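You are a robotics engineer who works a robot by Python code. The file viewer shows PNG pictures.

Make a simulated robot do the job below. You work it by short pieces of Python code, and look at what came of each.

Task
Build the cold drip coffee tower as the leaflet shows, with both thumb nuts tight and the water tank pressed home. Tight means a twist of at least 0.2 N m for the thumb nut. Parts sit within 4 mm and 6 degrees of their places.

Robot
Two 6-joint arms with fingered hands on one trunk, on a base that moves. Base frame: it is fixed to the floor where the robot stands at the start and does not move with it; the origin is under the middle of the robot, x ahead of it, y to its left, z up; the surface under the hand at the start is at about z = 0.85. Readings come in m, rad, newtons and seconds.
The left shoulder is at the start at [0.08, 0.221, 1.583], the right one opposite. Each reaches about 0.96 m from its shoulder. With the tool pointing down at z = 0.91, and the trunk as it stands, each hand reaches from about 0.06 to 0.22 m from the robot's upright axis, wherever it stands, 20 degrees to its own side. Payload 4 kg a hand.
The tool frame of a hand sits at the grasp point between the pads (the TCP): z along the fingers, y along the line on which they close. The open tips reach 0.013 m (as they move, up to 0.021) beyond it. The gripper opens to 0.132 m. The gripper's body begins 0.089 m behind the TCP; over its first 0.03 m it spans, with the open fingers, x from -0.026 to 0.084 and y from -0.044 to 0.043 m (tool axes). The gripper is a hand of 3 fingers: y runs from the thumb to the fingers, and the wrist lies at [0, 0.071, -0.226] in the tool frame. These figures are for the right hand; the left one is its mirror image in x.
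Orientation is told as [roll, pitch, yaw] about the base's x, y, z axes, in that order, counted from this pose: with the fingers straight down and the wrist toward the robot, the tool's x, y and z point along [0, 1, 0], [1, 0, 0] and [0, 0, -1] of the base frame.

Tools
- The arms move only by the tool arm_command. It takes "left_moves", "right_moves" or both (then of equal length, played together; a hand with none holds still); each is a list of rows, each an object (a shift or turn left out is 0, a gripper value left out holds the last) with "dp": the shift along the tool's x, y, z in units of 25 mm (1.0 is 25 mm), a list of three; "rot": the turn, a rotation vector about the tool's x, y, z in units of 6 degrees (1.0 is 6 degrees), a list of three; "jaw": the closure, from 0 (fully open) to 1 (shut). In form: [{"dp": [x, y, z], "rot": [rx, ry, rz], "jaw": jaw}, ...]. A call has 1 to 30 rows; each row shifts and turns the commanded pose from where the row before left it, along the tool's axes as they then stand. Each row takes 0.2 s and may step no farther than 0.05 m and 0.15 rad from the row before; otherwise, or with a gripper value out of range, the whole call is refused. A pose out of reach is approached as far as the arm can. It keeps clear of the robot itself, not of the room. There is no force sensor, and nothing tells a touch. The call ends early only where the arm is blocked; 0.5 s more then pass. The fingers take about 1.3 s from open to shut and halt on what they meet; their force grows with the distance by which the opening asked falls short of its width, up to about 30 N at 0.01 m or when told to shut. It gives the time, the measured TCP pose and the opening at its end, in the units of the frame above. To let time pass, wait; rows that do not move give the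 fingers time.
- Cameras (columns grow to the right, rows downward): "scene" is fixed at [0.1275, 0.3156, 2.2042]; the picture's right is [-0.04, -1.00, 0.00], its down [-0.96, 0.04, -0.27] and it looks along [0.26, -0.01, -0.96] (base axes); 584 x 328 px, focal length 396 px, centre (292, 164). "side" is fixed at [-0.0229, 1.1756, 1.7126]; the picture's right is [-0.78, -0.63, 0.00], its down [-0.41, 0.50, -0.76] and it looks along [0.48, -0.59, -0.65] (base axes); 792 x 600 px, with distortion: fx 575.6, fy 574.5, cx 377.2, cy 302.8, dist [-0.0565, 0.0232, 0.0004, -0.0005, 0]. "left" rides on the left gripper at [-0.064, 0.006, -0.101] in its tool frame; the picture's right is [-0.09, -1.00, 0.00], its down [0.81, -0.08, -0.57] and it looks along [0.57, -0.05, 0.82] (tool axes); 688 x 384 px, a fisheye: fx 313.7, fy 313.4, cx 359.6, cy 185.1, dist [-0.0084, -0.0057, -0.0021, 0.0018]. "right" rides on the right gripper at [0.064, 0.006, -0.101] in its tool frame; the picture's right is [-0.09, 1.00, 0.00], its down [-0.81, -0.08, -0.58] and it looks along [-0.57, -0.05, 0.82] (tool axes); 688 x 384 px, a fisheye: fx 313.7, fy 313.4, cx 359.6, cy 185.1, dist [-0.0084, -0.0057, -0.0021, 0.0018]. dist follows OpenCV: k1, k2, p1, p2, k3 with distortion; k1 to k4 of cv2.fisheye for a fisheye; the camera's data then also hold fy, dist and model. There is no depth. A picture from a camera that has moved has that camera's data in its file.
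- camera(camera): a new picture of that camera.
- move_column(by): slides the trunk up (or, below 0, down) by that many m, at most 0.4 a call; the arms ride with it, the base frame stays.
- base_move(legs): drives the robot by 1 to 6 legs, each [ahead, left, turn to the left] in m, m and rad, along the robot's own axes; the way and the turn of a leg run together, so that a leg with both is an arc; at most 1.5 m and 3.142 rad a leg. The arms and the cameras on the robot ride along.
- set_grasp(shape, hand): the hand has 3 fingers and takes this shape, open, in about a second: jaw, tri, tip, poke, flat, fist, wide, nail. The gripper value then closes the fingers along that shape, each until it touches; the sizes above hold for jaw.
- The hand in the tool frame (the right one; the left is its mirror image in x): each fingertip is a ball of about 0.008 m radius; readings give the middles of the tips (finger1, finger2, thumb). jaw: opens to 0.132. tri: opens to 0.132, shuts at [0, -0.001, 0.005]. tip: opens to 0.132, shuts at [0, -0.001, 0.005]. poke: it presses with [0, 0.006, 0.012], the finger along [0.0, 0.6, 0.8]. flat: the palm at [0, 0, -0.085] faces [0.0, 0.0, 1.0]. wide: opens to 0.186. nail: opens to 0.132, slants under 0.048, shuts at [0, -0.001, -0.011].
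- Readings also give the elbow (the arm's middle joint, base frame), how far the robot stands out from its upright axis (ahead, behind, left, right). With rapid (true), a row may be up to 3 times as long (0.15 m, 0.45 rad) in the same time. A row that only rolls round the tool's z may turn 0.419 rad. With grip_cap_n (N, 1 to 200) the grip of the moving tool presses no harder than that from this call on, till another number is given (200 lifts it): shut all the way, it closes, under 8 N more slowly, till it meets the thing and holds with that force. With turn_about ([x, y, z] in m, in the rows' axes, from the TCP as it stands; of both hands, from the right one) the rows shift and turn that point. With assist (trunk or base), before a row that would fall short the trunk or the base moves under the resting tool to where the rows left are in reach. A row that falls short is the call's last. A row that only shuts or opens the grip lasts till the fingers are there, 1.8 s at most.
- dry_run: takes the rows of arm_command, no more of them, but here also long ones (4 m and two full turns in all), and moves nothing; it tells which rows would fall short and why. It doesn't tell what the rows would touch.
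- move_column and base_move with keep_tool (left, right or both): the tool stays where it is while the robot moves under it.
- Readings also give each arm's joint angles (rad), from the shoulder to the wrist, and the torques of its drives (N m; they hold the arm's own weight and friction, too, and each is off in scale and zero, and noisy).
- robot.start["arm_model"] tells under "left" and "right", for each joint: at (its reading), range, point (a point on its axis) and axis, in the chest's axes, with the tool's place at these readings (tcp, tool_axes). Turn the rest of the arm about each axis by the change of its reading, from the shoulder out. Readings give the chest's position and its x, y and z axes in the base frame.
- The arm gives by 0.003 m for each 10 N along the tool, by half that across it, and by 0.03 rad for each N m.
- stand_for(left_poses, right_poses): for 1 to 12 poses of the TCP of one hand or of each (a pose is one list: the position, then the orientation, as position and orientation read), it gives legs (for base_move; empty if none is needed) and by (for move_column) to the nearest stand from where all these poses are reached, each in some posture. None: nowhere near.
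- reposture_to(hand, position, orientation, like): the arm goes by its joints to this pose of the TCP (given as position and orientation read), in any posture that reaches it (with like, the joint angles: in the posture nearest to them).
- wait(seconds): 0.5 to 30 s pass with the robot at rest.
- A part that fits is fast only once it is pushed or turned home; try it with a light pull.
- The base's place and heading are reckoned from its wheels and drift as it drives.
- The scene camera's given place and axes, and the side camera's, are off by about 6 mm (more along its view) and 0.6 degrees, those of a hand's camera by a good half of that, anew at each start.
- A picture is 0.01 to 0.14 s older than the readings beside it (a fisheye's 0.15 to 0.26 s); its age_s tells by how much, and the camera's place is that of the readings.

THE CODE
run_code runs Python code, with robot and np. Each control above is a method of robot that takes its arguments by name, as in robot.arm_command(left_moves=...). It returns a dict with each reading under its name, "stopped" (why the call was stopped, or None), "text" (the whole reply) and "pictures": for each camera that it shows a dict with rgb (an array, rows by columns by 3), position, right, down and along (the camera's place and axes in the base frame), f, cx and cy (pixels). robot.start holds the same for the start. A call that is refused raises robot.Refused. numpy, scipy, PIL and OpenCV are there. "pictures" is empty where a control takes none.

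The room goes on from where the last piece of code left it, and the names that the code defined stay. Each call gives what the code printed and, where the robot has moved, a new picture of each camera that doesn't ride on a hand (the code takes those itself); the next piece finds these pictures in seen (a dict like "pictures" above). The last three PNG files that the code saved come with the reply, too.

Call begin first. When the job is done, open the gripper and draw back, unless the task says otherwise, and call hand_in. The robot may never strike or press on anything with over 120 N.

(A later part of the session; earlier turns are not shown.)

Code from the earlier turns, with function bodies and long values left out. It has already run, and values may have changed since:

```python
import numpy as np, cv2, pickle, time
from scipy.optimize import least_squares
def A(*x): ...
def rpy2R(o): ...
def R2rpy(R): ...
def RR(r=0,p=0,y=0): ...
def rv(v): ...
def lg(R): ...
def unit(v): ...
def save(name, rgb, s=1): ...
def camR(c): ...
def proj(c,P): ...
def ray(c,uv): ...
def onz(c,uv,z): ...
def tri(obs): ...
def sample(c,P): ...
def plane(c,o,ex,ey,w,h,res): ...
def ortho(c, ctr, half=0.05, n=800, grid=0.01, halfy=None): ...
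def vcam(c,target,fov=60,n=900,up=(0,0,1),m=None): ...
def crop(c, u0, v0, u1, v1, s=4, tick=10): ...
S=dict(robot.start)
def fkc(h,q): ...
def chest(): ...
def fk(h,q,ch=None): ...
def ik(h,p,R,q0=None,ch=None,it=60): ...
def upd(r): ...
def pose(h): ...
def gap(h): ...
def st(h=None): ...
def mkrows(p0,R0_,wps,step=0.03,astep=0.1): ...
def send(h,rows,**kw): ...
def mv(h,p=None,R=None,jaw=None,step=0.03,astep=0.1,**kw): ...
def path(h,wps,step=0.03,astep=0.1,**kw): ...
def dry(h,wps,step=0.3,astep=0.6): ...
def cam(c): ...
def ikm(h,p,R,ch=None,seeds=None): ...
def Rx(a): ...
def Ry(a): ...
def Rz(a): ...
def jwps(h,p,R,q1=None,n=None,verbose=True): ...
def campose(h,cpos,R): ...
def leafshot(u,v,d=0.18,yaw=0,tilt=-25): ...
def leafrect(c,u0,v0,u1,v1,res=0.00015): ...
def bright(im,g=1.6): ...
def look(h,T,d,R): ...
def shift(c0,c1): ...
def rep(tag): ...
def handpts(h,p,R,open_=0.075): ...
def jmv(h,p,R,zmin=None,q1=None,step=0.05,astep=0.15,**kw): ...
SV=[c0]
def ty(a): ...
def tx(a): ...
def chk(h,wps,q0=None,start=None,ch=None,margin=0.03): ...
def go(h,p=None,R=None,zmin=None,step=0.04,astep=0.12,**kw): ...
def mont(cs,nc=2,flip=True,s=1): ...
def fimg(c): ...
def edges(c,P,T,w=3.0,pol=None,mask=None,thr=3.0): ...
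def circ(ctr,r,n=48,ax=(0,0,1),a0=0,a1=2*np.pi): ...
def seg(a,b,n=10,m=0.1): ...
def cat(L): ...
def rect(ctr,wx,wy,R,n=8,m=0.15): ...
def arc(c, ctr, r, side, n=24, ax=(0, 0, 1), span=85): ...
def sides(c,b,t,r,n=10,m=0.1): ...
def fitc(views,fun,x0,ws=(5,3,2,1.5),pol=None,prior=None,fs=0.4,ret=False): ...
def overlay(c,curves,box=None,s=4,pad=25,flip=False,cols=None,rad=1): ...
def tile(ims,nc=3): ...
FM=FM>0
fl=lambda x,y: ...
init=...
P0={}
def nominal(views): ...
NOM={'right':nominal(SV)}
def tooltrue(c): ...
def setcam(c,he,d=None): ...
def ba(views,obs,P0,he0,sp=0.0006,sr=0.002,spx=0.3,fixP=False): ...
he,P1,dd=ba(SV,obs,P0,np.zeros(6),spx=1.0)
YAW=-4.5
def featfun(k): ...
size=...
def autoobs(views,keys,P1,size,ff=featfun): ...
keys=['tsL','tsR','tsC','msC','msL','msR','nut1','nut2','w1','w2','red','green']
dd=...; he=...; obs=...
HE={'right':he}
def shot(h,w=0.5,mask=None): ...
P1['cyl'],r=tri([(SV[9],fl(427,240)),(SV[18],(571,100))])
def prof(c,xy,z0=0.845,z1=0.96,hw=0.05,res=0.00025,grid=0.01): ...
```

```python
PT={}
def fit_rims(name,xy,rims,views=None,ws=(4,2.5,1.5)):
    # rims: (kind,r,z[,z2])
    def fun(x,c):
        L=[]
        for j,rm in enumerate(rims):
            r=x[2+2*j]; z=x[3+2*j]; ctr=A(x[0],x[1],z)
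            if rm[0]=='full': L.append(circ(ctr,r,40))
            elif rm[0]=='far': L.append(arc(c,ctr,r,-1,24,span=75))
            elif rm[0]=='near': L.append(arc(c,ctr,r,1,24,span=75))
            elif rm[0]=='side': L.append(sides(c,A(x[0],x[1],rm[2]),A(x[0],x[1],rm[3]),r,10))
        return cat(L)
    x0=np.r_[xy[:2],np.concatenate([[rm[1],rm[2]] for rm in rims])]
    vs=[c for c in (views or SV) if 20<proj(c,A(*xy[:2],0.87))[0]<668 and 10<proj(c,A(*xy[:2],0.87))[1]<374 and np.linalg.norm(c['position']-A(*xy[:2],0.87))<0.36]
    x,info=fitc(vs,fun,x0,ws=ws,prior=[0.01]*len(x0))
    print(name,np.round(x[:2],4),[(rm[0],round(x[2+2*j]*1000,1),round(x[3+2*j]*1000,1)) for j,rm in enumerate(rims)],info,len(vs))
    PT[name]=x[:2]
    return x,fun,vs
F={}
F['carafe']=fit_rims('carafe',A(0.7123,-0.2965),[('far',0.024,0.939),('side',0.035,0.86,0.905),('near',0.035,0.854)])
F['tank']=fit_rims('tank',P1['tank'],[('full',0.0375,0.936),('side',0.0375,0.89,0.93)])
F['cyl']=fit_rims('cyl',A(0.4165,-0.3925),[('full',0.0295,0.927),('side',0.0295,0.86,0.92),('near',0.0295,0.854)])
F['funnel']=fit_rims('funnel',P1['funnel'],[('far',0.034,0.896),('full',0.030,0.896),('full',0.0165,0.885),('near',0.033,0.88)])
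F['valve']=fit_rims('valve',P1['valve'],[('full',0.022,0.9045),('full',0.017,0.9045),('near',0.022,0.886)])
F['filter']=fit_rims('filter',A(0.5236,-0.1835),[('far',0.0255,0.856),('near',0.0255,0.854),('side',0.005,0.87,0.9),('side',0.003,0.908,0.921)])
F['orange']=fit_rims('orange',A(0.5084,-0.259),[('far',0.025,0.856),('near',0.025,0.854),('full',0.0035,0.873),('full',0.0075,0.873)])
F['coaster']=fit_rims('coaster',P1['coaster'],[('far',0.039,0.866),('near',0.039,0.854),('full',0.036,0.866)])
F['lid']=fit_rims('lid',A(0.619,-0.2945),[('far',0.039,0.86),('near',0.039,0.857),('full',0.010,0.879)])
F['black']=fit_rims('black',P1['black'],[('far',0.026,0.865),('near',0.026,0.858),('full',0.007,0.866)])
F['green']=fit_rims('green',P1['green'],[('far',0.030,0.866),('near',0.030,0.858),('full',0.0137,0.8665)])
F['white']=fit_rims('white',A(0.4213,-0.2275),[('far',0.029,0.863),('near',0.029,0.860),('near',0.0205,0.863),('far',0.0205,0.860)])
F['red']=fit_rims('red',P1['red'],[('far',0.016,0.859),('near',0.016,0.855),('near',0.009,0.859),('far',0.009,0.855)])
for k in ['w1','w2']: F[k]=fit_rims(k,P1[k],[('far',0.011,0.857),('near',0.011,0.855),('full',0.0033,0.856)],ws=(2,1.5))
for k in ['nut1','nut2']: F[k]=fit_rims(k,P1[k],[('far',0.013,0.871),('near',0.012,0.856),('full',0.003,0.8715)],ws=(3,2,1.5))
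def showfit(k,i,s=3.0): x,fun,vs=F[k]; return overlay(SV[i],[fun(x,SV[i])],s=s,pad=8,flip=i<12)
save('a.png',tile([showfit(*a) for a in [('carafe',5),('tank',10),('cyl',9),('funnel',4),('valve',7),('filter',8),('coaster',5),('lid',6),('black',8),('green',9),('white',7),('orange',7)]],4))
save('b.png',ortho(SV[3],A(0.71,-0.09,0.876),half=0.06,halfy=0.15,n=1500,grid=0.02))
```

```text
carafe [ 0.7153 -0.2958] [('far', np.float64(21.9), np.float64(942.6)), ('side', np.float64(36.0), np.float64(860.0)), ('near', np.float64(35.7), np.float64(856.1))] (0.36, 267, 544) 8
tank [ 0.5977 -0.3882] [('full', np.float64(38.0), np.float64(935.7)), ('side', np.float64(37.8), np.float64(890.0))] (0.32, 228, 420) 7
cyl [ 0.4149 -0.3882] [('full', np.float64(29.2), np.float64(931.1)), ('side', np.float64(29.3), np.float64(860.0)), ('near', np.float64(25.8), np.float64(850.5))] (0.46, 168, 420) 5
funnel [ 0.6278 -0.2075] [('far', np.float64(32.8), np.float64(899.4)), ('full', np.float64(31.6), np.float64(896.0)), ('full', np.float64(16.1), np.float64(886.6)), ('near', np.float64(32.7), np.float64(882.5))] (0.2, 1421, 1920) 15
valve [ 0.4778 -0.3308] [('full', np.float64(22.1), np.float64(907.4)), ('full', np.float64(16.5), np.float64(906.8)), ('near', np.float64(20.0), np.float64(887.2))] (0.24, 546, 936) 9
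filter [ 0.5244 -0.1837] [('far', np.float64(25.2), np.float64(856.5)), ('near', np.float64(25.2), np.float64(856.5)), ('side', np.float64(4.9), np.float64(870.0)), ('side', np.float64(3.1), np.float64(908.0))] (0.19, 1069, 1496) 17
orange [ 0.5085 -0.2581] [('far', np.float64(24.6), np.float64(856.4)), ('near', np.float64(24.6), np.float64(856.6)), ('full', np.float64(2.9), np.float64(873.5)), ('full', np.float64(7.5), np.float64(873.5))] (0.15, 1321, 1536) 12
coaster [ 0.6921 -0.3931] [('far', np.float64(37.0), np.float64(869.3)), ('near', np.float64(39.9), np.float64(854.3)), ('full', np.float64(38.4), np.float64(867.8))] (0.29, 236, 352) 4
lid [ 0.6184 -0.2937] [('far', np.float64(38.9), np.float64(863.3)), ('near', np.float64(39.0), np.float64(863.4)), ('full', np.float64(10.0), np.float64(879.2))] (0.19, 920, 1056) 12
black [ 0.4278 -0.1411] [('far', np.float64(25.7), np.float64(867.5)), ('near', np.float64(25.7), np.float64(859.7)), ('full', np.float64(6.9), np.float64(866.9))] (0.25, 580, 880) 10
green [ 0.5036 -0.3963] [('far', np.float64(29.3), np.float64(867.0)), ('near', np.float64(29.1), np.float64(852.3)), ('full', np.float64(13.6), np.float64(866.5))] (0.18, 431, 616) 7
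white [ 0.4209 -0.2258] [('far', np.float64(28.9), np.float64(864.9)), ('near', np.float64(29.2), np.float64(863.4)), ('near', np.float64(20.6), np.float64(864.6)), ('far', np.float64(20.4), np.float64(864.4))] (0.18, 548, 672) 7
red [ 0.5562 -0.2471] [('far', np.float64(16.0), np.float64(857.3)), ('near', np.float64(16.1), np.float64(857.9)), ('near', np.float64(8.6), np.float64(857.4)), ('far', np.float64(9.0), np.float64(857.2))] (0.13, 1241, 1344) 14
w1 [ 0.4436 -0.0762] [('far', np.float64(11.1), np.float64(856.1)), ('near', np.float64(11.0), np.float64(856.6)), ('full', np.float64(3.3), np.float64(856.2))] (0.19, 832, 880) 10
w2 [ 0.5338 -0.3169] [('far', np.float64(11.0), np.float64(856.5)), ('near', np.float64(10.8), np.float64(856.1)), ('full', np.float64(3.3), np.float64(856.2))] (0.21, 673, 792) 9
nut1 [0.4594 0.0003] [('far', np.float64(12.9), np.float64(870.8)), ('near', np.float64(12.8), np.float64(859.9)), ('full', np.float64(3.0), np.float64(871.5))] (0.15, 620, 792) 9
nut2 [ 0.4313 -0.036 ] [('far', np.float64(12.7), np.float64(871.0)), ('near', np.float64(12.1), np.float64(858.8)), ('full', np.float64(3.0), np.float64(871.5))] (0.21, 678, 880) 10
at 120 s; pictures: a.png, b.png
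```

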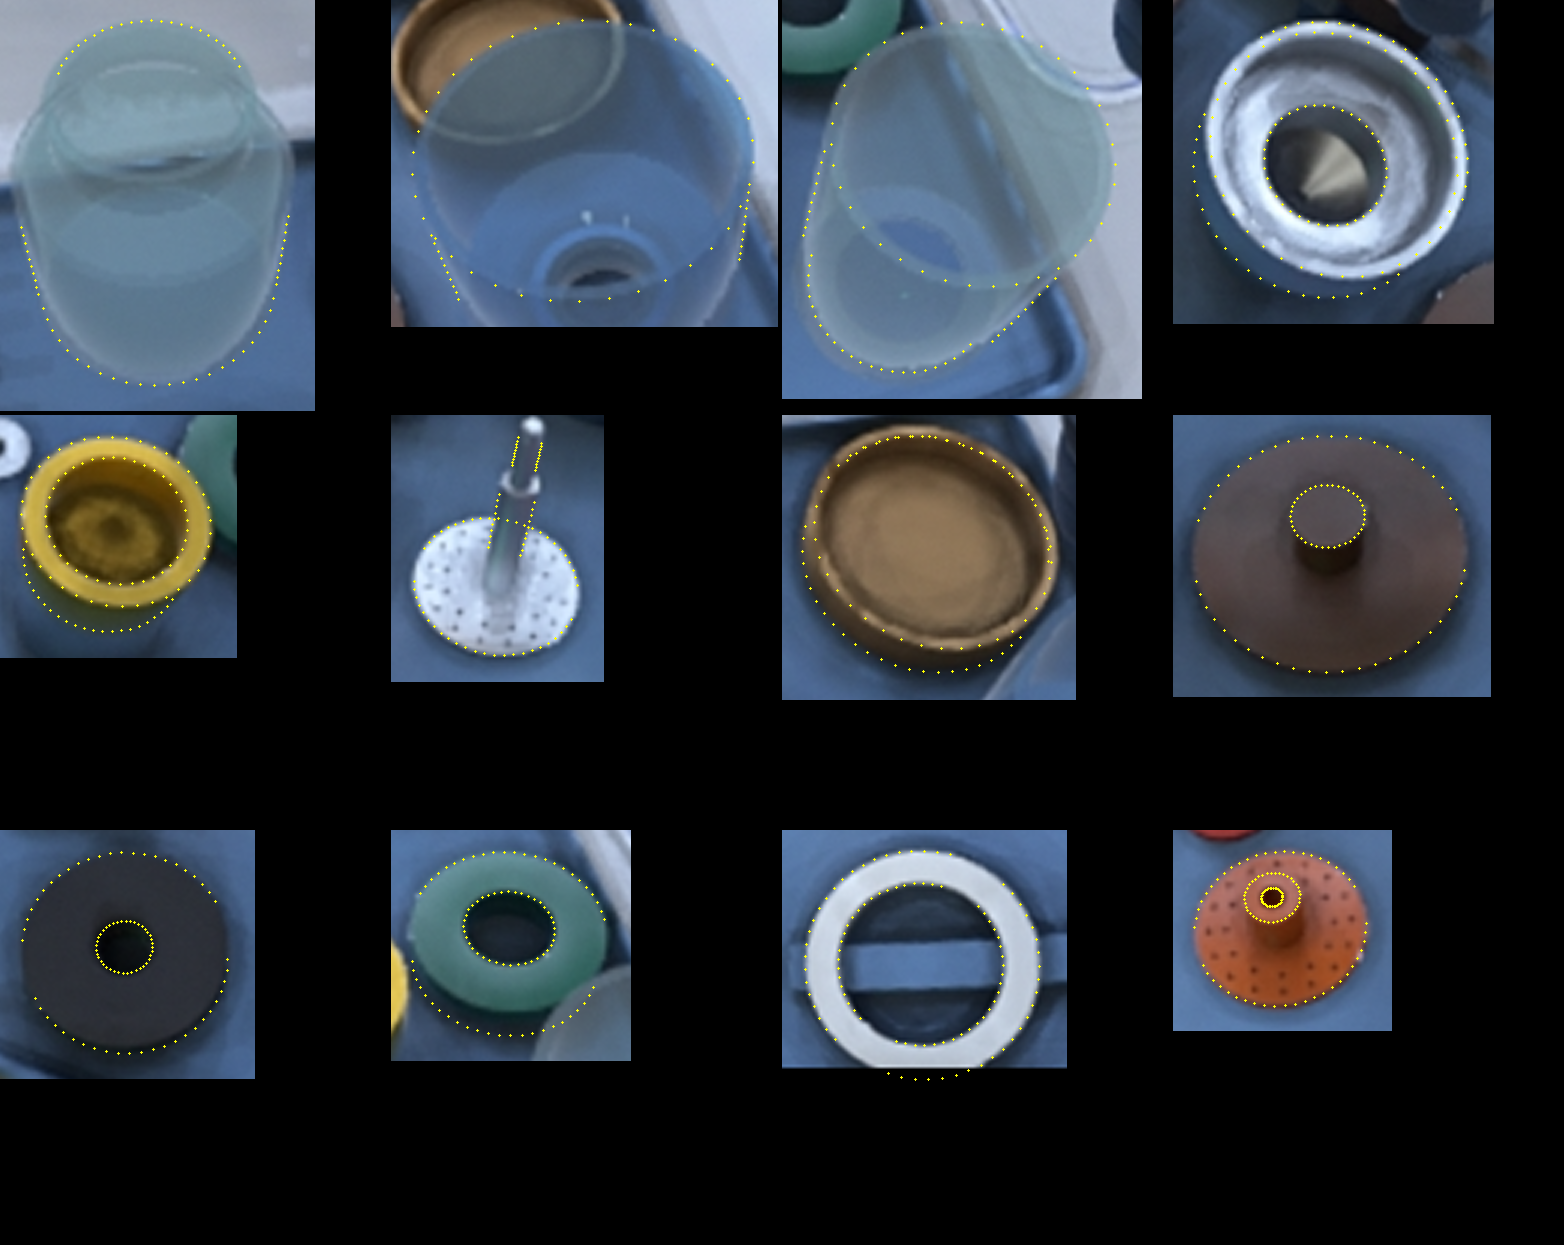

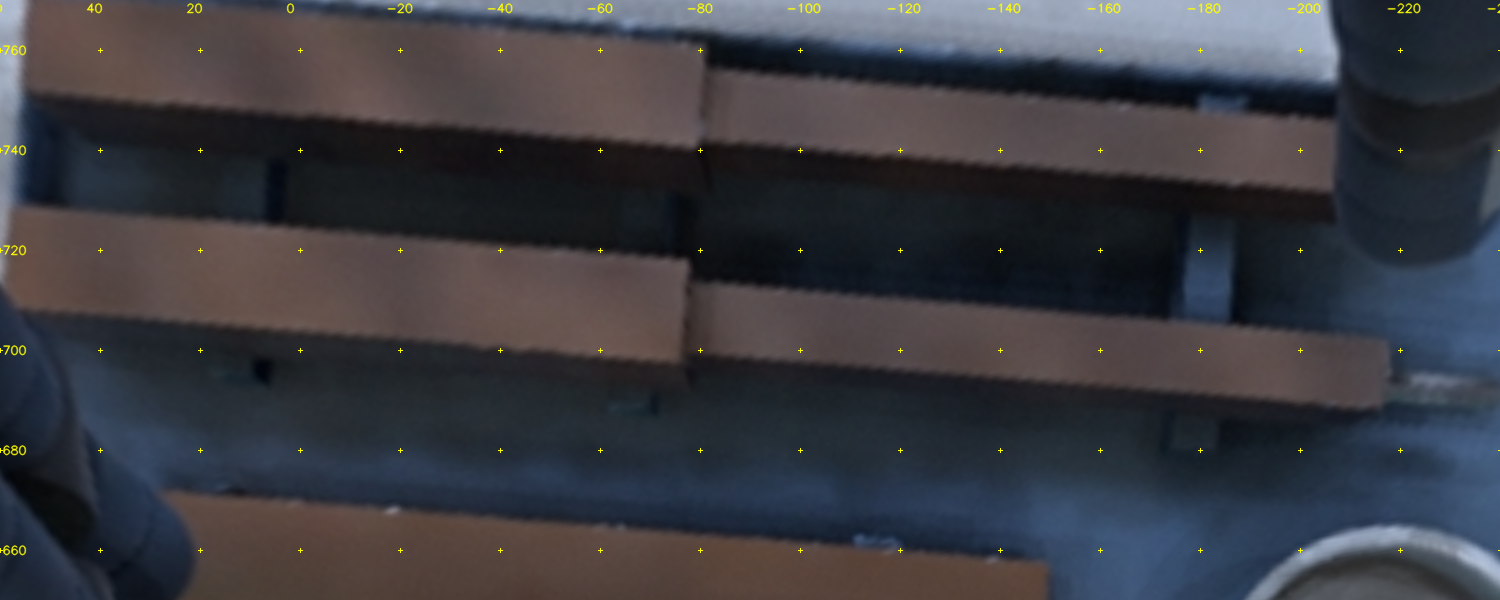

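```python
def postfun(x,c):
    # x: thick-end centre x,y, ztop, yaw, L1, L2, w1, w2
    R=Rz(x[3]*1000); o=A(x[0],x[1],x[2]); L1,L2,w1,w2=x[4:8]
    return cat([rect(o+R@A(0,-L1/2,0),w1,L1,R,n=12,m=0.1), rect(o+R@A(0,-L1-L2/2,-(w1-w2)/2),w2,L2,R,n=12,m=0.1)])
POST=[]
for xy in [(0.7135,0.053),(0.755,0.050)]:
    x,info=fitc([SV[i] for i in (0,2,3,4,5,13,15)],postfun,[*xy,0.881,-0.0045,0.132,0.138,0.02,0.014],ws=(5,3,2,1.5)); print(x,info); POST.append(x)
for k in ['ts','ms']:
    ctr=P1[k+'C']
    x,info=fitc(SV[:16],lambda x,c:rect(x[:3],x[4],x[5],Rz(x[3]*1000),n=14,m=0.05),[*ctr,-0.0046,0.075,0.21],ws=(5,3,2,1.5)); print(k,x,x[3]*1000,info)
i0=len(SV)
for p,R in [(A(0.68,0.38,0.97),RR(0,0,-125)),(A(0.66,0.40,0.96),RR(0,0,-105))]:
    go('right',p,R); SV.append(shot('right',0.7,FM)); st('right')
save('a.png',mont(SV[i0:],flip=False))
save('b.png',overlay(SV[3],[postfun(x,None) for x in POST],s=4,flip=True))
save('c.png',ortho(SV[-1],A(0.64,0.425,0.876),half=0.08,halfy=0.13,n=1300,grid=0.02))
```

```text
[ 0.7165  0.0554  0.8819 -0.0047  0.1335  0.1381  0.0207  0.0145] (0.19, 429, 672)
[ 0.7578  0.0513  0.8817 -0.0045  0.1326  0.1404  0.0203  0.0144] (0.2, 380, 672)
ts [ 0.5208 -0.0332  0.8734 -0.0046  0.0762  0.21  ] -4.623747628128849 (0.16, 548, 896)
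ms [ 0.6284 -0.042   0.8754 -0.0046  0.0763  0.21  ] -4.631920345406092 (0.18, 645, 896)
right p [0.681  0.3797 0.97  ] rpy [   0.3   -0.3 -125.1] gap 0.1317 q [-0.515, 0.49, 0.0, 1.276, 0.3, -1.136, 2.662] t 122.1 stopped None
right p [0.6608 0.3991 0.9599] rpy [  -0.1    0.5 -105.2] gap 0.1317 q [-0.524, 0.503, 0.0, 1.225, 0.504, -1.225, 2.311] t 124.7 stopped None
at 125 s; pictures: scene, side, a.png, b.png, c.png
```

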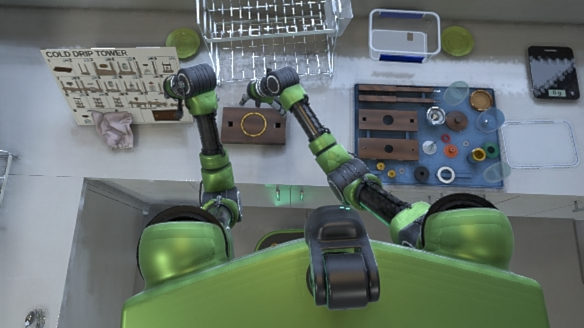

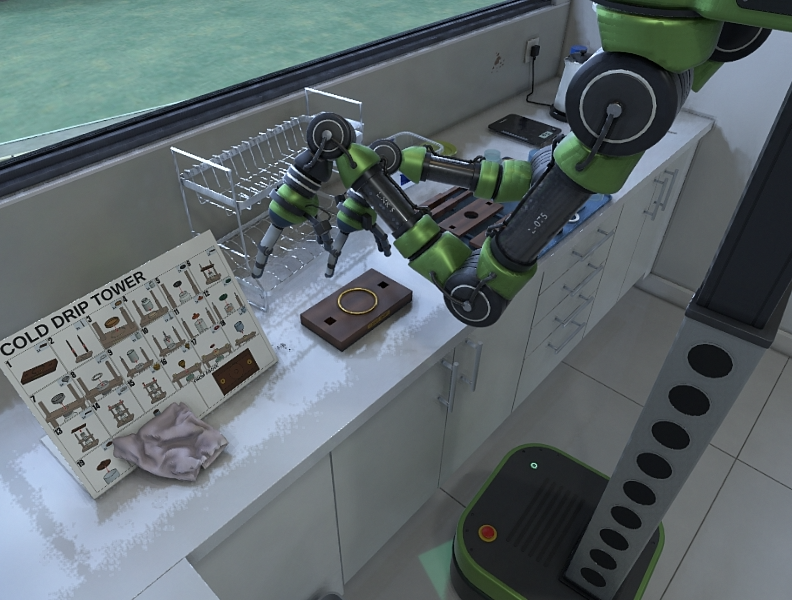

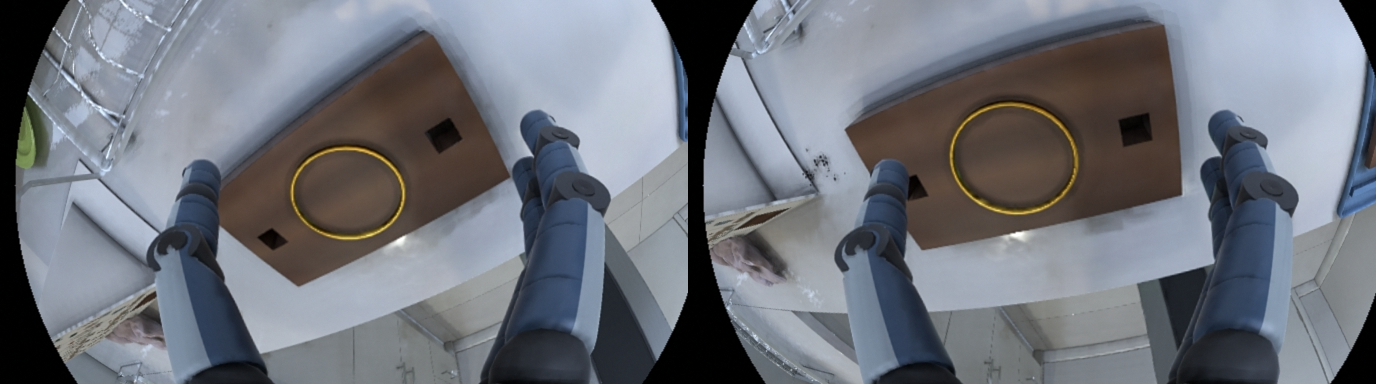

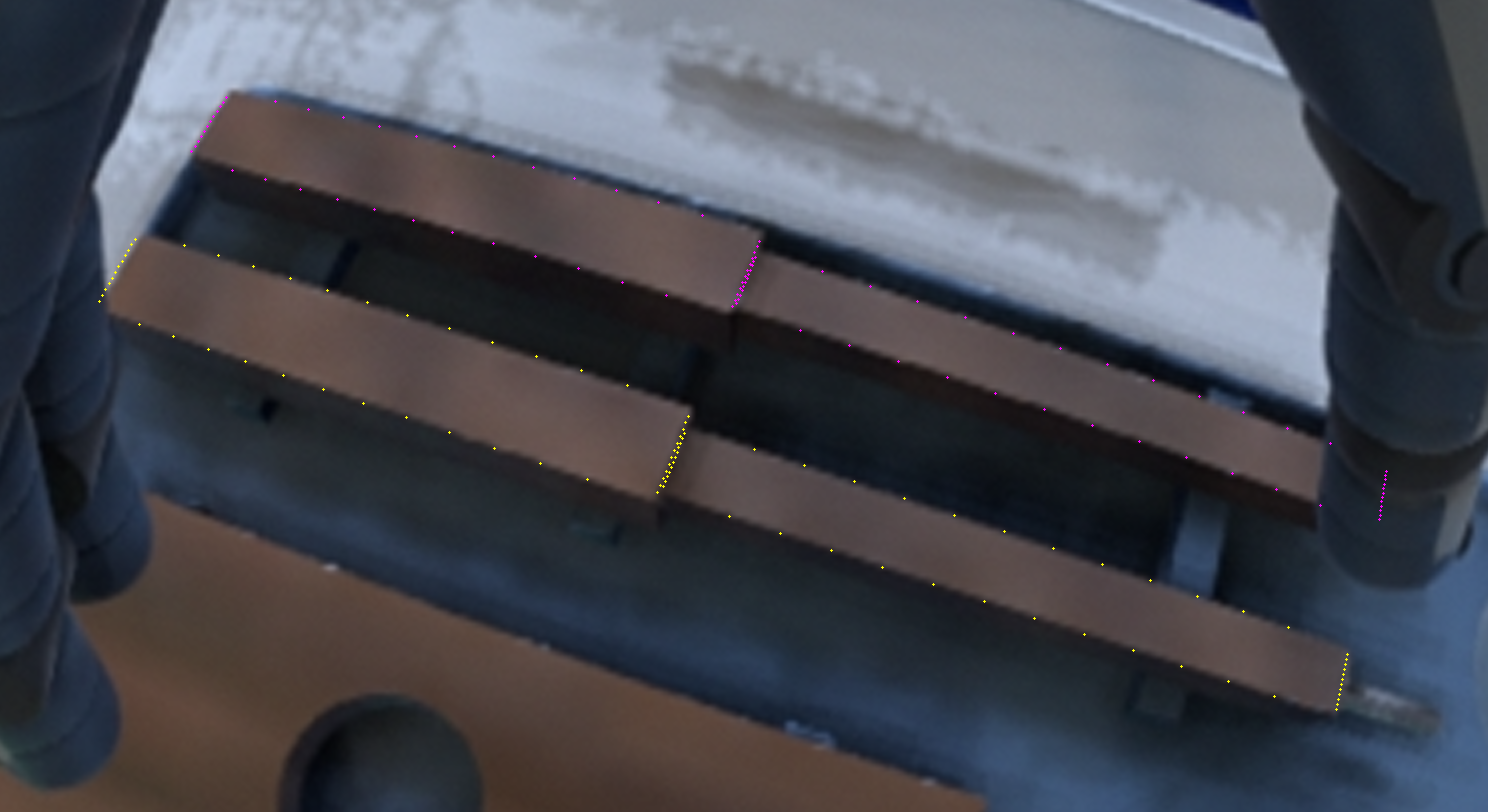

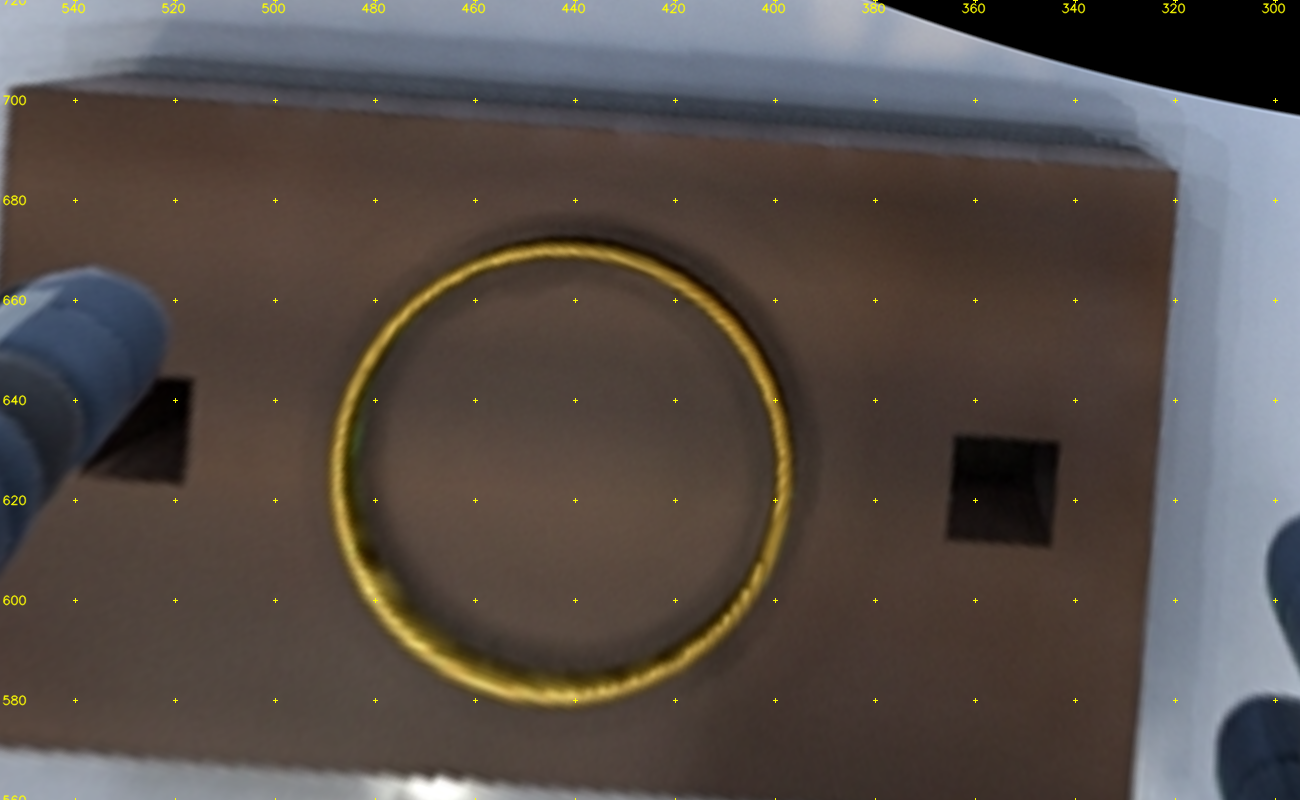

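```python
def basefun(x,c):
    R=Rz(x[3]*1000); o=A(*x[:3])
    return cat([rect(o+R@A(0,0.085,0),x[4],x[4],R,n=8),rect(o+R@A(0,-0.085,0),x[4],x[4],R,n=8),rect(o,x[5],x[6],R,n=16,m=0.05)])
xb,info=fitc(SV[20:],basefun,[0.631,0.4385,0.88,-0.0043,0.0205,0.13,0.23],ws=(6,4,2,1.5)); print(xb,xb[3]*1000,info)
def ringfun(x,c): return cat([arc(c,A(xb[0],xb[1],x[1]),x[0],-1),arc(c,A(xb[0],xb[1],x[3]),x[2],1)])
print(fitc(SV[21:],ringfun,[0.045,0.884,0.0425,0.884],ws=(2,1.5)))
go('right',A(0.58,0.15,1.0),RR(0,0,-130),zmin=0.95)
LV=[]
views=[(A(0.56,0.45,1.0),RR(0,0,-100)),(A(0.58,0.50,0.98),RR(0,0,-135)),(A(0.62,0.52,0.98),RR(0,0,-165)),(A(0.60,0.42,0.96),RR(0,0,-95)@ty(-10)),(A(0.56,0.43,0.96),RR(0,0,-90)@ty(25)),(A(0.60,0.40,0.95),RR(0,0,-75)),(A(0.62,0.56,0.97),RR(0,0,-150)@ty(25))]
for p,R in views:
    q,e=ik('left',p,R)
    if e>1e-3: print('skip',p,q); continue
    go('left',p,R,zmin=0.92); LV.append(shot('left',0.7,FM[:,::-1])); st('left')
save('a.png',mont(LV))
```

```text
[ 0.6299  0.4397  0.8801 -0.0042  0.0201  0.1292  0.2297] -4.164191120738087 (0.26, 283, 512)
(array([0.0431, 0.886 , 0.0427, 0.8818]), (0.42, 83, 144))
left p [0.5587 0.4508 0.9978] rpy [ -0.1   0.  -99.9] gap 0.1321 q [-0.278, 0.115, 0.0, 1.902, -0.768, -1.97, -1.798] t 130.0 stopped None
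left p [0.5816 0.4985 0.9805] rpy [   0.1    0.  -134.9] gap 0.1321 q [-0.113, 0.028, 0.0, 1.951, -0.527, -1.508, -2.337] t 132.7 stopped None
left p [0.6213 0.5201 0.9811] rpy [   0.1    0.1 -165.4] gap 0.1321 q [0.026, 0.073, 0.0, 1.895, -0.15, -1.283, -2.923] t 134.8 stopped None
skip [0.6  0.42 0.96] [-0.2972  0.3394  0.      1.4611 -0.7282 -2.0071 -1.6798]
left p [0.5582 0.4308 0.9609] rpy [ 25.    0.3 -90. ] gap 0.1321 q [-0.41, -0.113, 0.0, 1.972, -0.82, -1.728, -1.194] t 138.5 stopped None
skip [0.6  0.4  0.95] [-0.3315  0.3152  0.      1.481  -0.6751 -2.0071 -1.2482]
left p [0.6223 0.5601 0.9692] rpy [  25.1   -0.5 -149.6] gap 0.1321 q [0.312, 0.0, 0.0, 1.881, 0.206, -1.108, -2.782] t 141.6 stopped None
at 142 s; pictures: scene, side, a.png
```

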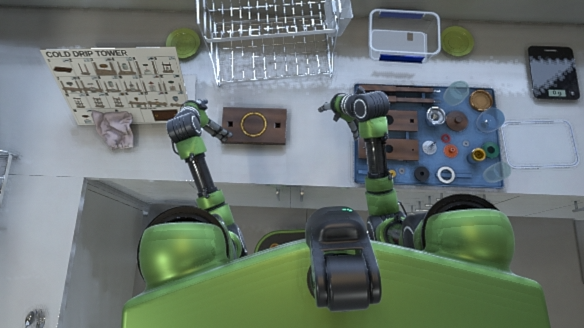

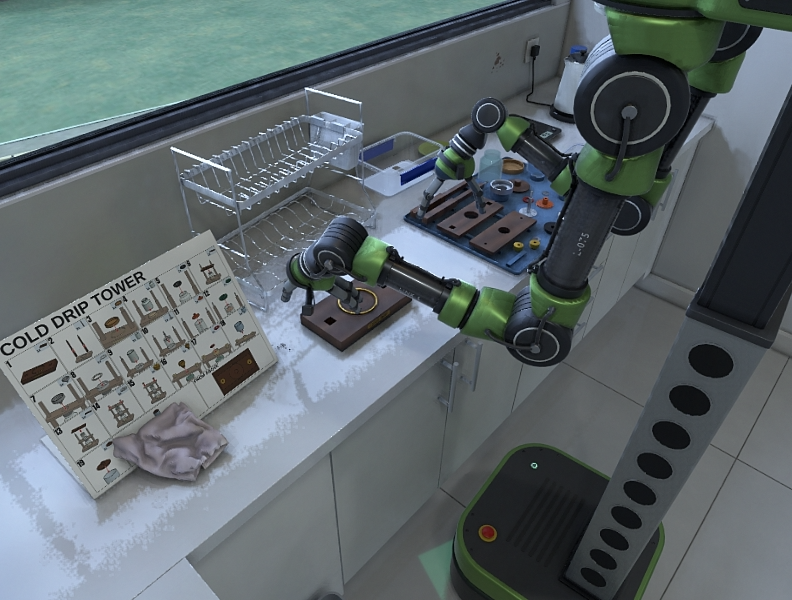

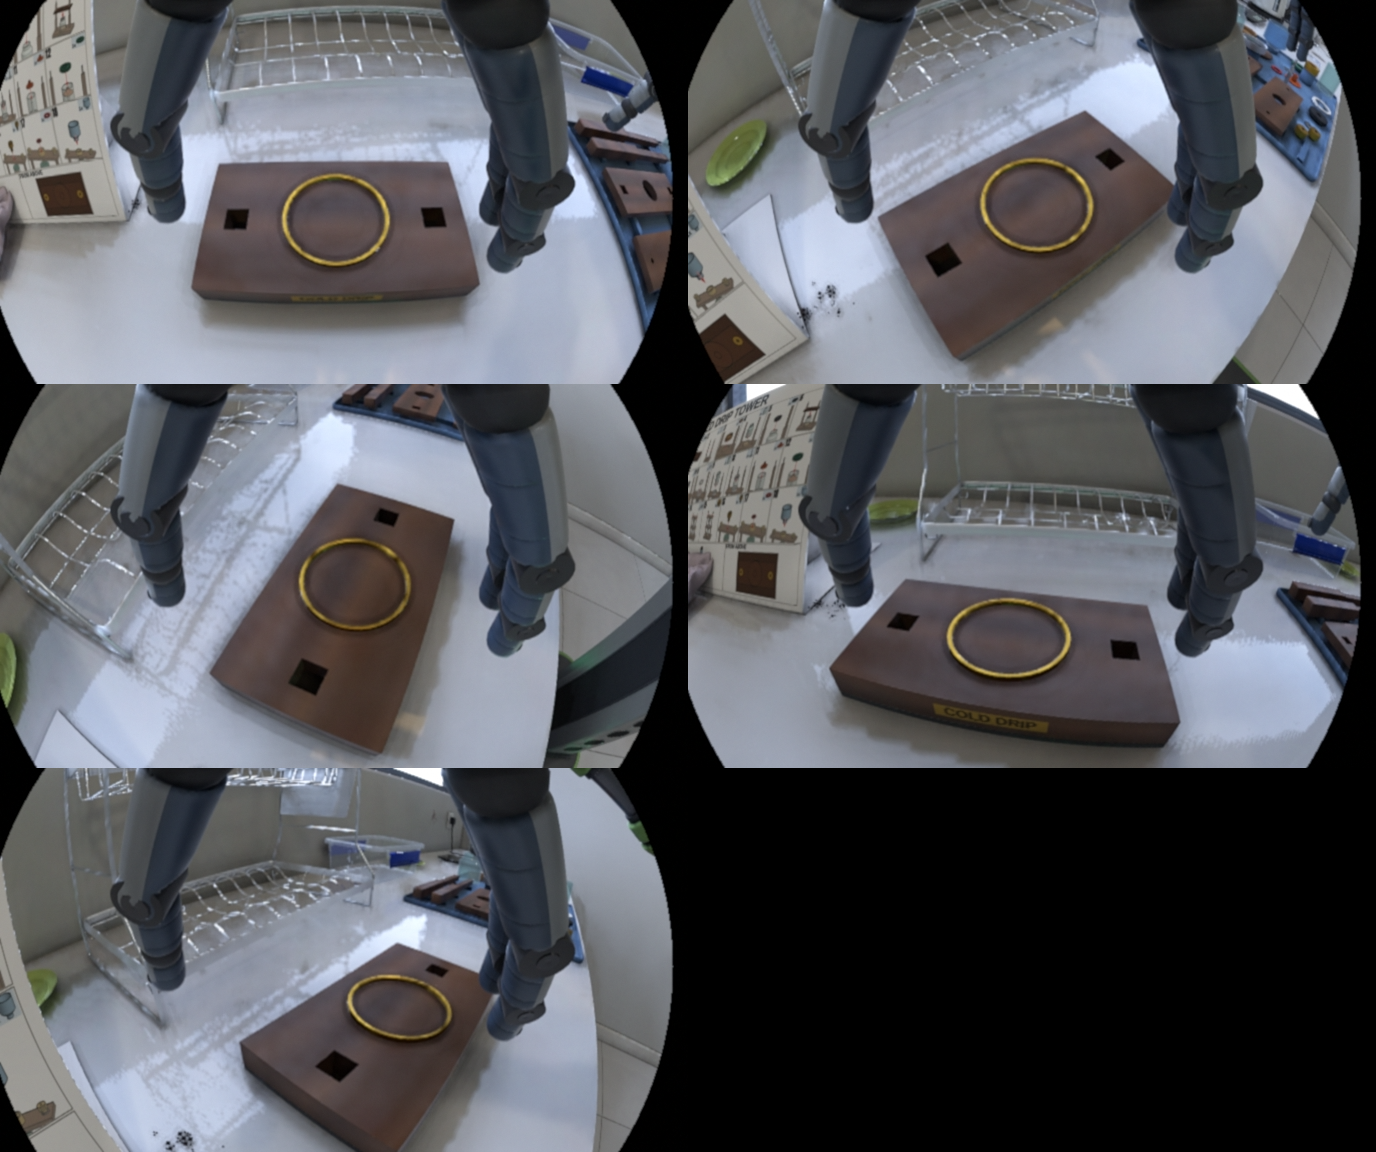

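```python
FML=np.zeros_like(FM); idx=np.clip(719-np.arange(688),0,687); FML=FM[:,idx]
MASK={'right':FM,'left':FML}
for c in LV: c['mask']=FML
NOM['left']=nominal(LV); print(NOM['left'])
NOM['left']=(NOM['right'][0]*A(-1,1,1), np.diag([-1,1,1.])@NOM['right'][1]@np.diag([-1,1,1.])); print(NOM['left'])
for c in LV: c['T']=tooltrue(c)
def jointfit(views,fun,x0,xprior,he0,heprior,ws=(8,5,3,2,1.5),sp=0.0006,sr=0.002):
    nv=len(views); nx=len(x0); X=np.r_[x0,he0,np.zeros(6*nv)]; X0=X.copy()
    pr=np.r_[xprior,heprior,np.tile([sp]*3+[sr]*3,nv)]
    def apply(X):
        for j,c in enumerate(views): setcam(c,X[nx:nx+6],X[nx+6+6*j:nx+12+6*j])
    for w in ws:
        apply(X); ob=[edges(c,*fun(X[:nx],c),w=w) for c in views]
        def res(X):
            apply(X)
            return np.concatenate([((proj(c,fun(X[:nx],c)[0])-E)*n).sum(1)*wt for c,(E,n,wt) in zip(views,ob)]+[(X-X0)/pr*0.5])
        def loss(z):
            f2=max(0.4,w/4)**2; m=len(z)-len(X); r=np.zeros((3,len(z)))
            r[0,:m]=f2*np.log1p(z[:m]/f2); r[1,:m]=1/(1+z[:m]/f2); r[2,:m]=0; r[0,m:]=z[m:]; r[1,m:]=1
            return r
        s=least_squares(res,X,loss=loss,x_scale=1e-3,max_nfev=15); X=s.x
    r=res(X); wt=np.concatenate([o[2] for o in ob]); r=r[:len(wt)][wt>0]/wt[wt>0]
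    return X[:nx],X[nx:nx+6],X[nx+6:].reshape(nv,6),(round(float(np.median(np.abs(r))),2),int((np.abs(r)<0.7).sum()),len(wt))
x,he,d,info=jointfit(SV[20:],basefun,xb,[0.01]*7,HE['right'],[1e-5]*6,ws=(2,1.5)); print(x,x[3]*1000,info); print(d*1000); xb=x
x,he,d,info=jointfit(LV,basefun,xb,[0.0004]*3+[0.0001]+[0.0003]*3,np.zeros(6),[0.004]*3+[0.006]*3); print(x,x[3]*1000,he*1000,info); print(d*1000)
HE['left']=he
def tipcurves(c,r=0.008):
    p,R=c['Tb']; L=[]
    for t in c['tips']:
        P=p+R@t; L.append(circ(P,r,30,ax=P-c['position']))
    return L
save('a.png',tile([overlay(c,[t],s=6,pad=15) for c in (SV[-1],LV[2]) for t in tipcurves(c)],3))
save('b.png',overlay(LV[1],[basefun(x,None)],s=3.5))
```

```text
(array([-0.0643,  0.0072, -0.1009]), array([[-0.0926,  0.8147,  0.5724],
       [-0.9957, -0.076 , -0.0529],
       [ 0.0004, -0.5748,  0.8183]]))
(array([-0.0648,  0.0056, -0.1007]), array([[-0.0933,  0.8145,  0.5726],
       [-0.9956, -0.0763, -0.0537],
       [-0.    , -0.5752,  0.818 ]]))
[ 0.6298  0.4398  0.8803 -0.0042  0.0202  0.1292  0.2295] -4.179534518529277 (0.15, 363, 512)
[[-0.2918 -0.1902  0.0258  0.1312  0.042   0.3142]
 [ 0.0379  0.1359 -0.0678  1.3779  0.269   0.166 ]
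 [ 0.8359  0.0436 -0.1546  0.4193  0.4205 -0.9082]
 [-0.5818  0.0105  0.1958  0.0595  0.2024  0.9079]]
[ 0.6296  0.44    0.8802 -0.0042  0.0194  0.1293  0.2293] -4.173549607752211 [-1.6459 -0.5138 -2.2551  6.1596  6.9424 -0.161 ] (0.16, 590, 640)
[[-0.0193  0.1786  1.2853  0.1349 -1.425   0.3297]
 [-0.2277  0.4196 -0.1816 -0.7297 -0.3505  0.1648]
 [ 0.6905  0.149  -0.5045  0.0284 -0.7949  0.4939]
 [ 0.1537 -0.6119 -0.3786 -0.9336  2.1653 -0.1465]
 [-0.0949 -0.6077  0.0696  0.0354 -1.3126 -0.8169]]
at 142 s; pictures: a.png, b.png
```

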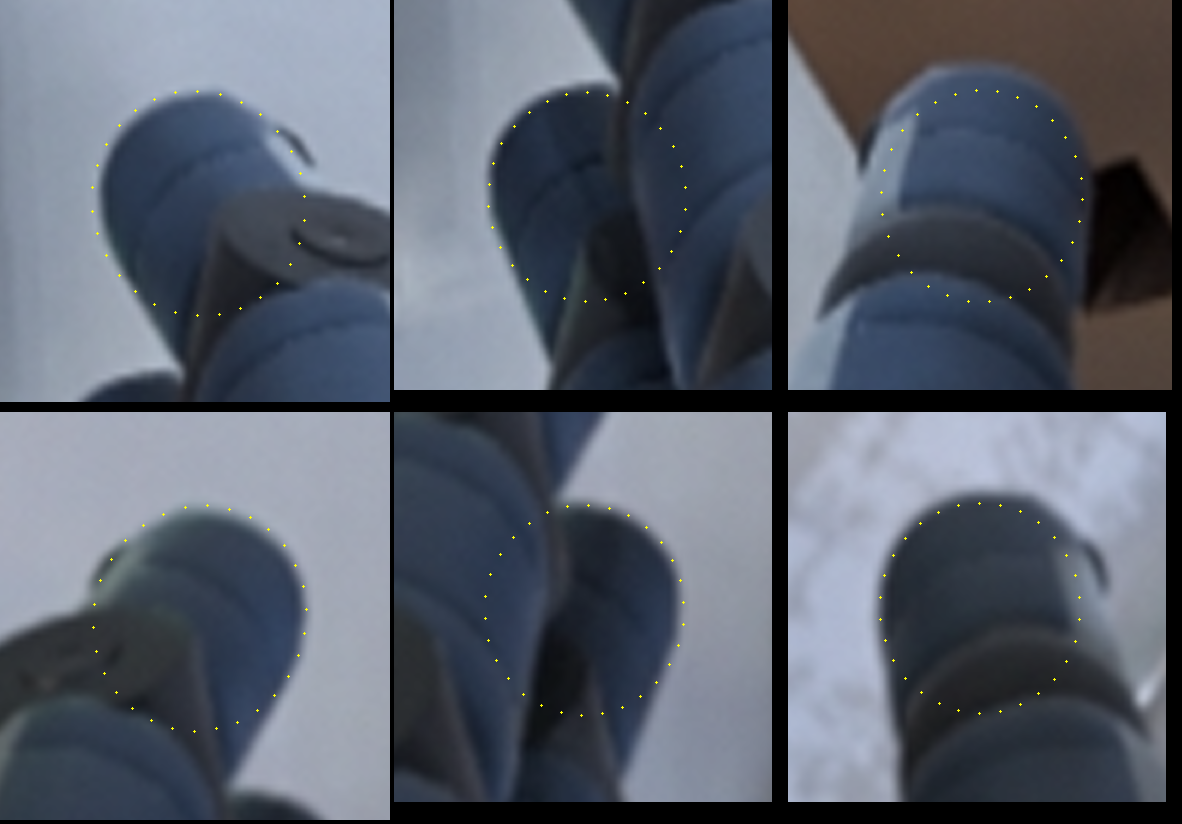

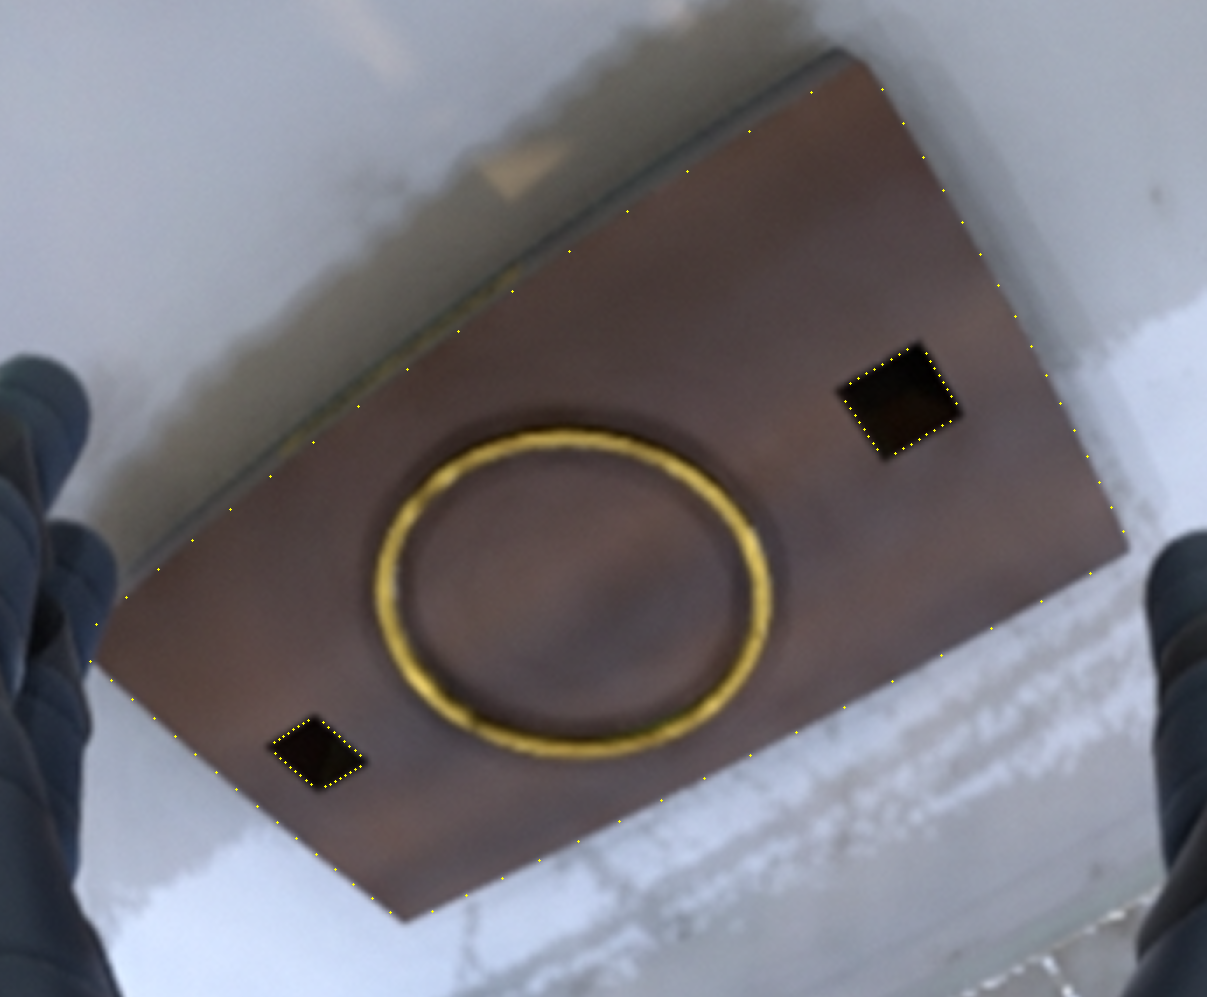

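```python
BASE=A(*xb[:3]); BY=xb[3]*1000; RB=Rz(BY)
SOCK={'L':BASE+RB@A(0,0.085,0),'R':BASE+RB@A(0,-0.085,0)}
def chz(z):
    cp,cR=chest(); return (A(cp[0],cp[1],z),cR)
def allik(h,p,R,ch=None):
    out=[]
    for a,b,c in [(0,-1.2,0),(0.5,-1.2,2.2),(-0.5,-1.2,-2.2),(0,1,0),(0,1,2.2),(0,1,-2.2),(1.5,1,0),(-1.5,1,0),(1.5,-1,1.5),(-1.5,-1,-1.5),(1.5,-1,-1.5),(-1.5,-1,1.5)]:
        q,e=ik(h,p,R,[0,0.4,0,1.4,a,b,c],ch,it=40)
        if e<1e-3 and not any(np.abs(q-o).max()<0.1 for o in out): out.append(q)
    return out
def postpick(i,s,t):
    x=POST[i]; Rp=Rz(x[3]*1000); P=A(x[0],x[1],x[2]-0.0102)+Rp@A(0,-s,0)
    R=Rp@RR(0,0,180)@ty(-t)
    return P-R@A(0,0,0.0045),R
def postplace(k,s,t,az,h=0.0):
    R=RB@Rz(az)@np.array([[0,0,1.],[0,-1,0],[1,0,0]])@ty(-t)
    return SOCK[k]+A(0,0,s+h)-R@A(0,0,0.0045),R
for t in [0,20,30]:
    p,R=postpick(0,0.10,t); print('t',t,'pick',p,R[:,2]); 
    for q in allik('right',p,R): print('    ',q)
    for k in 'LR':
        for az in [0,90]:
            p,R=postplace(k,0.10,t,az); print('  place',k,az,p,R[:,2])
            for q in allik('right',p,R): print('    ',q,'elbow',fk('right',q)[2][3])
```

```text
t 0 pick [ 0.7084 -0.0442  0.8762] [ 0.  0. -1.]
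  place L 0 [0.6315 0.5249 0.9803] [ 0.9973 -0.0729  0.    ]
     [-1.0362  0.4425  0.      0.6937 -2.3329 -0.5897 -2.2851] elbow [0.2518 0.2172 1.1585]
     [-1.0362  0.4425  0.      0.6936  0.8082  0.5897  0.8569] elbow [0.2518 0.2172 1.1585]
  place L 90 [0.6357 0.52   0.9803] [0.0729 0.9973 0.    ]
  place R 0 [0.6191 0.3553 0.9803] [ 0.9973 -0.0729  0.    ]
     [-0.8163 -0.0361  0.      1.3457  0.653   0.3227  0.9448] elbow [0.1698 0.067  1.1049]
     [-0.8163 -0.0362  0.      1.346  -2.4873 -0.3225 -2.198 ] elbow [0.1698 0.067  1.1049]
  place R 90 [0.6233 0.3505 0.9803] [0.0729 0.9973 0.    ]
t 20 pick [ 0.7082 -0.0458  0.8759] [ 0.0279  0.3409 -0.9397]
     [ 0.3371  0.3573  0.      1.1601  0.5401 -0.9358  2.8231]
     [ 0.337   0.3576  0.      1.1597 -2.6016  0.9357 -0.3183]
  place L 0 [0.6318 0.5248 0.9819] [ 0.9372 -0.0685 -0.342 ]
     [-1.0108  0.3413  0.      1.1001  1.9756  0.376  -0.1023] elbow [0.2383 0.1861 1.1405]
  place L 90 [0.6357 0.5203 0.9819] [ 0.0685  0.9372 -0.342 ]
  place R 0 [0.6194 0.3553 0.9819] [ 0.9372 -0.0685 -0.342 ]
     [-0.7855 -0.0666  0.      1.6146 -0.4835 -0.2763  2.3048] elbow [0.1623 0.0583 1.1043]
     [-0.7856 -0.0665  0.      1.6143  2.6565  0.2764 -0.8351] elbow [0.1623 0.0584 1.1043]
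  place R 90 [0.6233 0.3508 0.9819] [ 0.0685  0.9372 -0.342 ]
     [-0.1577  0.4734  0.      0.893   1.1815 -1.9789 -0.1216] elbow [0.3552 0.0819 1.1649]
t 30 pick [ 0.7082 -0.0465  0.8756] [ 0.0408  0.4983 -0.866 ]
     [ 0.4053  0.4032  0.      1.0402  0.7583 -0.9661  2.7243]
     [ 0.4052  0.4032  0.      1.0403 -2.3836  0.9662 -0.4169]
  place L 0 [0.6321 0.5248 0.9826] [ 0.8637 -0.0631 -0.5   ]
     [-0.9809  0.3452  0.      1.2017 -0.6227 -0.4635  2.6114] elbow [0.2431 0.1846 1.1411]
     [-0.981   0.3454  0.      1.2013  2.5179  0.4634 -0.5291] elbow [0.2432 0.1846 1.1411]
  place L 90 [0.6357 0.5206 0.9826] [ 0.0631  0.8637 -0.5   ]
     [-0.4638  0.7935  0.      0.4345  1.1247 -1.6414 -0.0478] elbow [0.4153 0.1814 1.2456]
  place R 0 [0.6197 0.3553 0.9826] [ 0.8637 -0.0631 -0.5   ]
     [-0.75   -0.0443  0.      1.697  -0.1113 -0.4796  2.048 ] elbow [0.1687 0.0638 1.1047]
  place R 90 [0.6233 0.3511 0.9826] [ 0.0631  0.8637 -0.5   ]
     [-0.1884  0.4539  0.      1.0335  1.0941 -1.9983  0.0657] elbow [0.348  0.0869 1.161 ]
at 142 s; pictures: none, as the robot has not moved
```

```python
go('left',A(0.56,0.70,1.0),RR(0,0,-150)@ty(25),zmin=0.93); st('left')
p,R=postpick(0,0.09,25)
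go('right',p+A(0,0,0.09),R,zmin=0.93); st('right')
def jaw(h,j,n=1,**kw):
    return send(h,[{'jaw':float(j)}]*n,**kw)
JG=[]
for j in [0.3,0.5,0.7,0.8,0.9,1.0,0.8]:
    jaw('right',j); upd(robot.wait(seconds=0.5)); print(j,gap('right'),S['right_fingertips'],S['time_s']); JG.append((j,gap('right')))
c=shot('right'); save('a.png',overlay(c,tipcurves(c)+[postfun(POST[0],None)],box=(150,0,570,384),s=2.5))
save('b.png',shot('left')['rgb'][::-1,::-1],1.5)
```

```text
joint path
left p [0.5596 0.7008 0.999 ] rpy [  24.8    0.1 -150.1] gap 0.1321 q [0.716, 0.056, 0.0, 1.906, -2.663, 1.304, -0.007] t 149.4 stopped None
right p [ 0.71   -0.038   0.9674] rpy [-25.3   0.1 175. ] gap 0.1317 q [0.361, 0.342, 0.0, 1.435, 0.557, -1.18, 2.976] t 151.9 stopped None
0.3 0.0904 [[0.0124, 0.0536, 0.0054], [-0.0122, 0.0541, 0.0049], [0.0004, -0.055, 0.0041]] 153.8
0.5 0.0644 [[0.0119, 0.0392, 0.0054], [-0.0118, 0.0407, 0.0048], [0.0004, -0.0419, 0.0036]] 155.7
0.7 0.04 [[0.011, 0.0273, 0.0059], [-0.0122, 0.0275, 0.0052], [0.0, -0.0297, 0.0038]] 157.6
0.8 0.0246 [[0.0117, 0.0209, 0.0067], [-0.0119, 0.0204, 0.0064], [0.0005, -0.0219, 0.0036]] 159.3
0.9 0.0128 [[0.0117, 0.0155, 0.0054], [-0.0125, 0.0152, 0.006], [0.0003, -0.0165, 0.0039]] 160.8
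1.0 0.0001 [[0.0124, -0.0012, 0.0032], [-0.0122, -0.0008, 0.0031], [0.0009, 0.0003, 0.0001]] 162.5
0.8 0.0264 [[0.011, 0.0218, 0.0047], [-0.0117, 0.0209, 0.005], [-0.0008, -0.0219, 0.0043]] 164.1
at 165 s; pictures: scene, side, a.png, b.png
```

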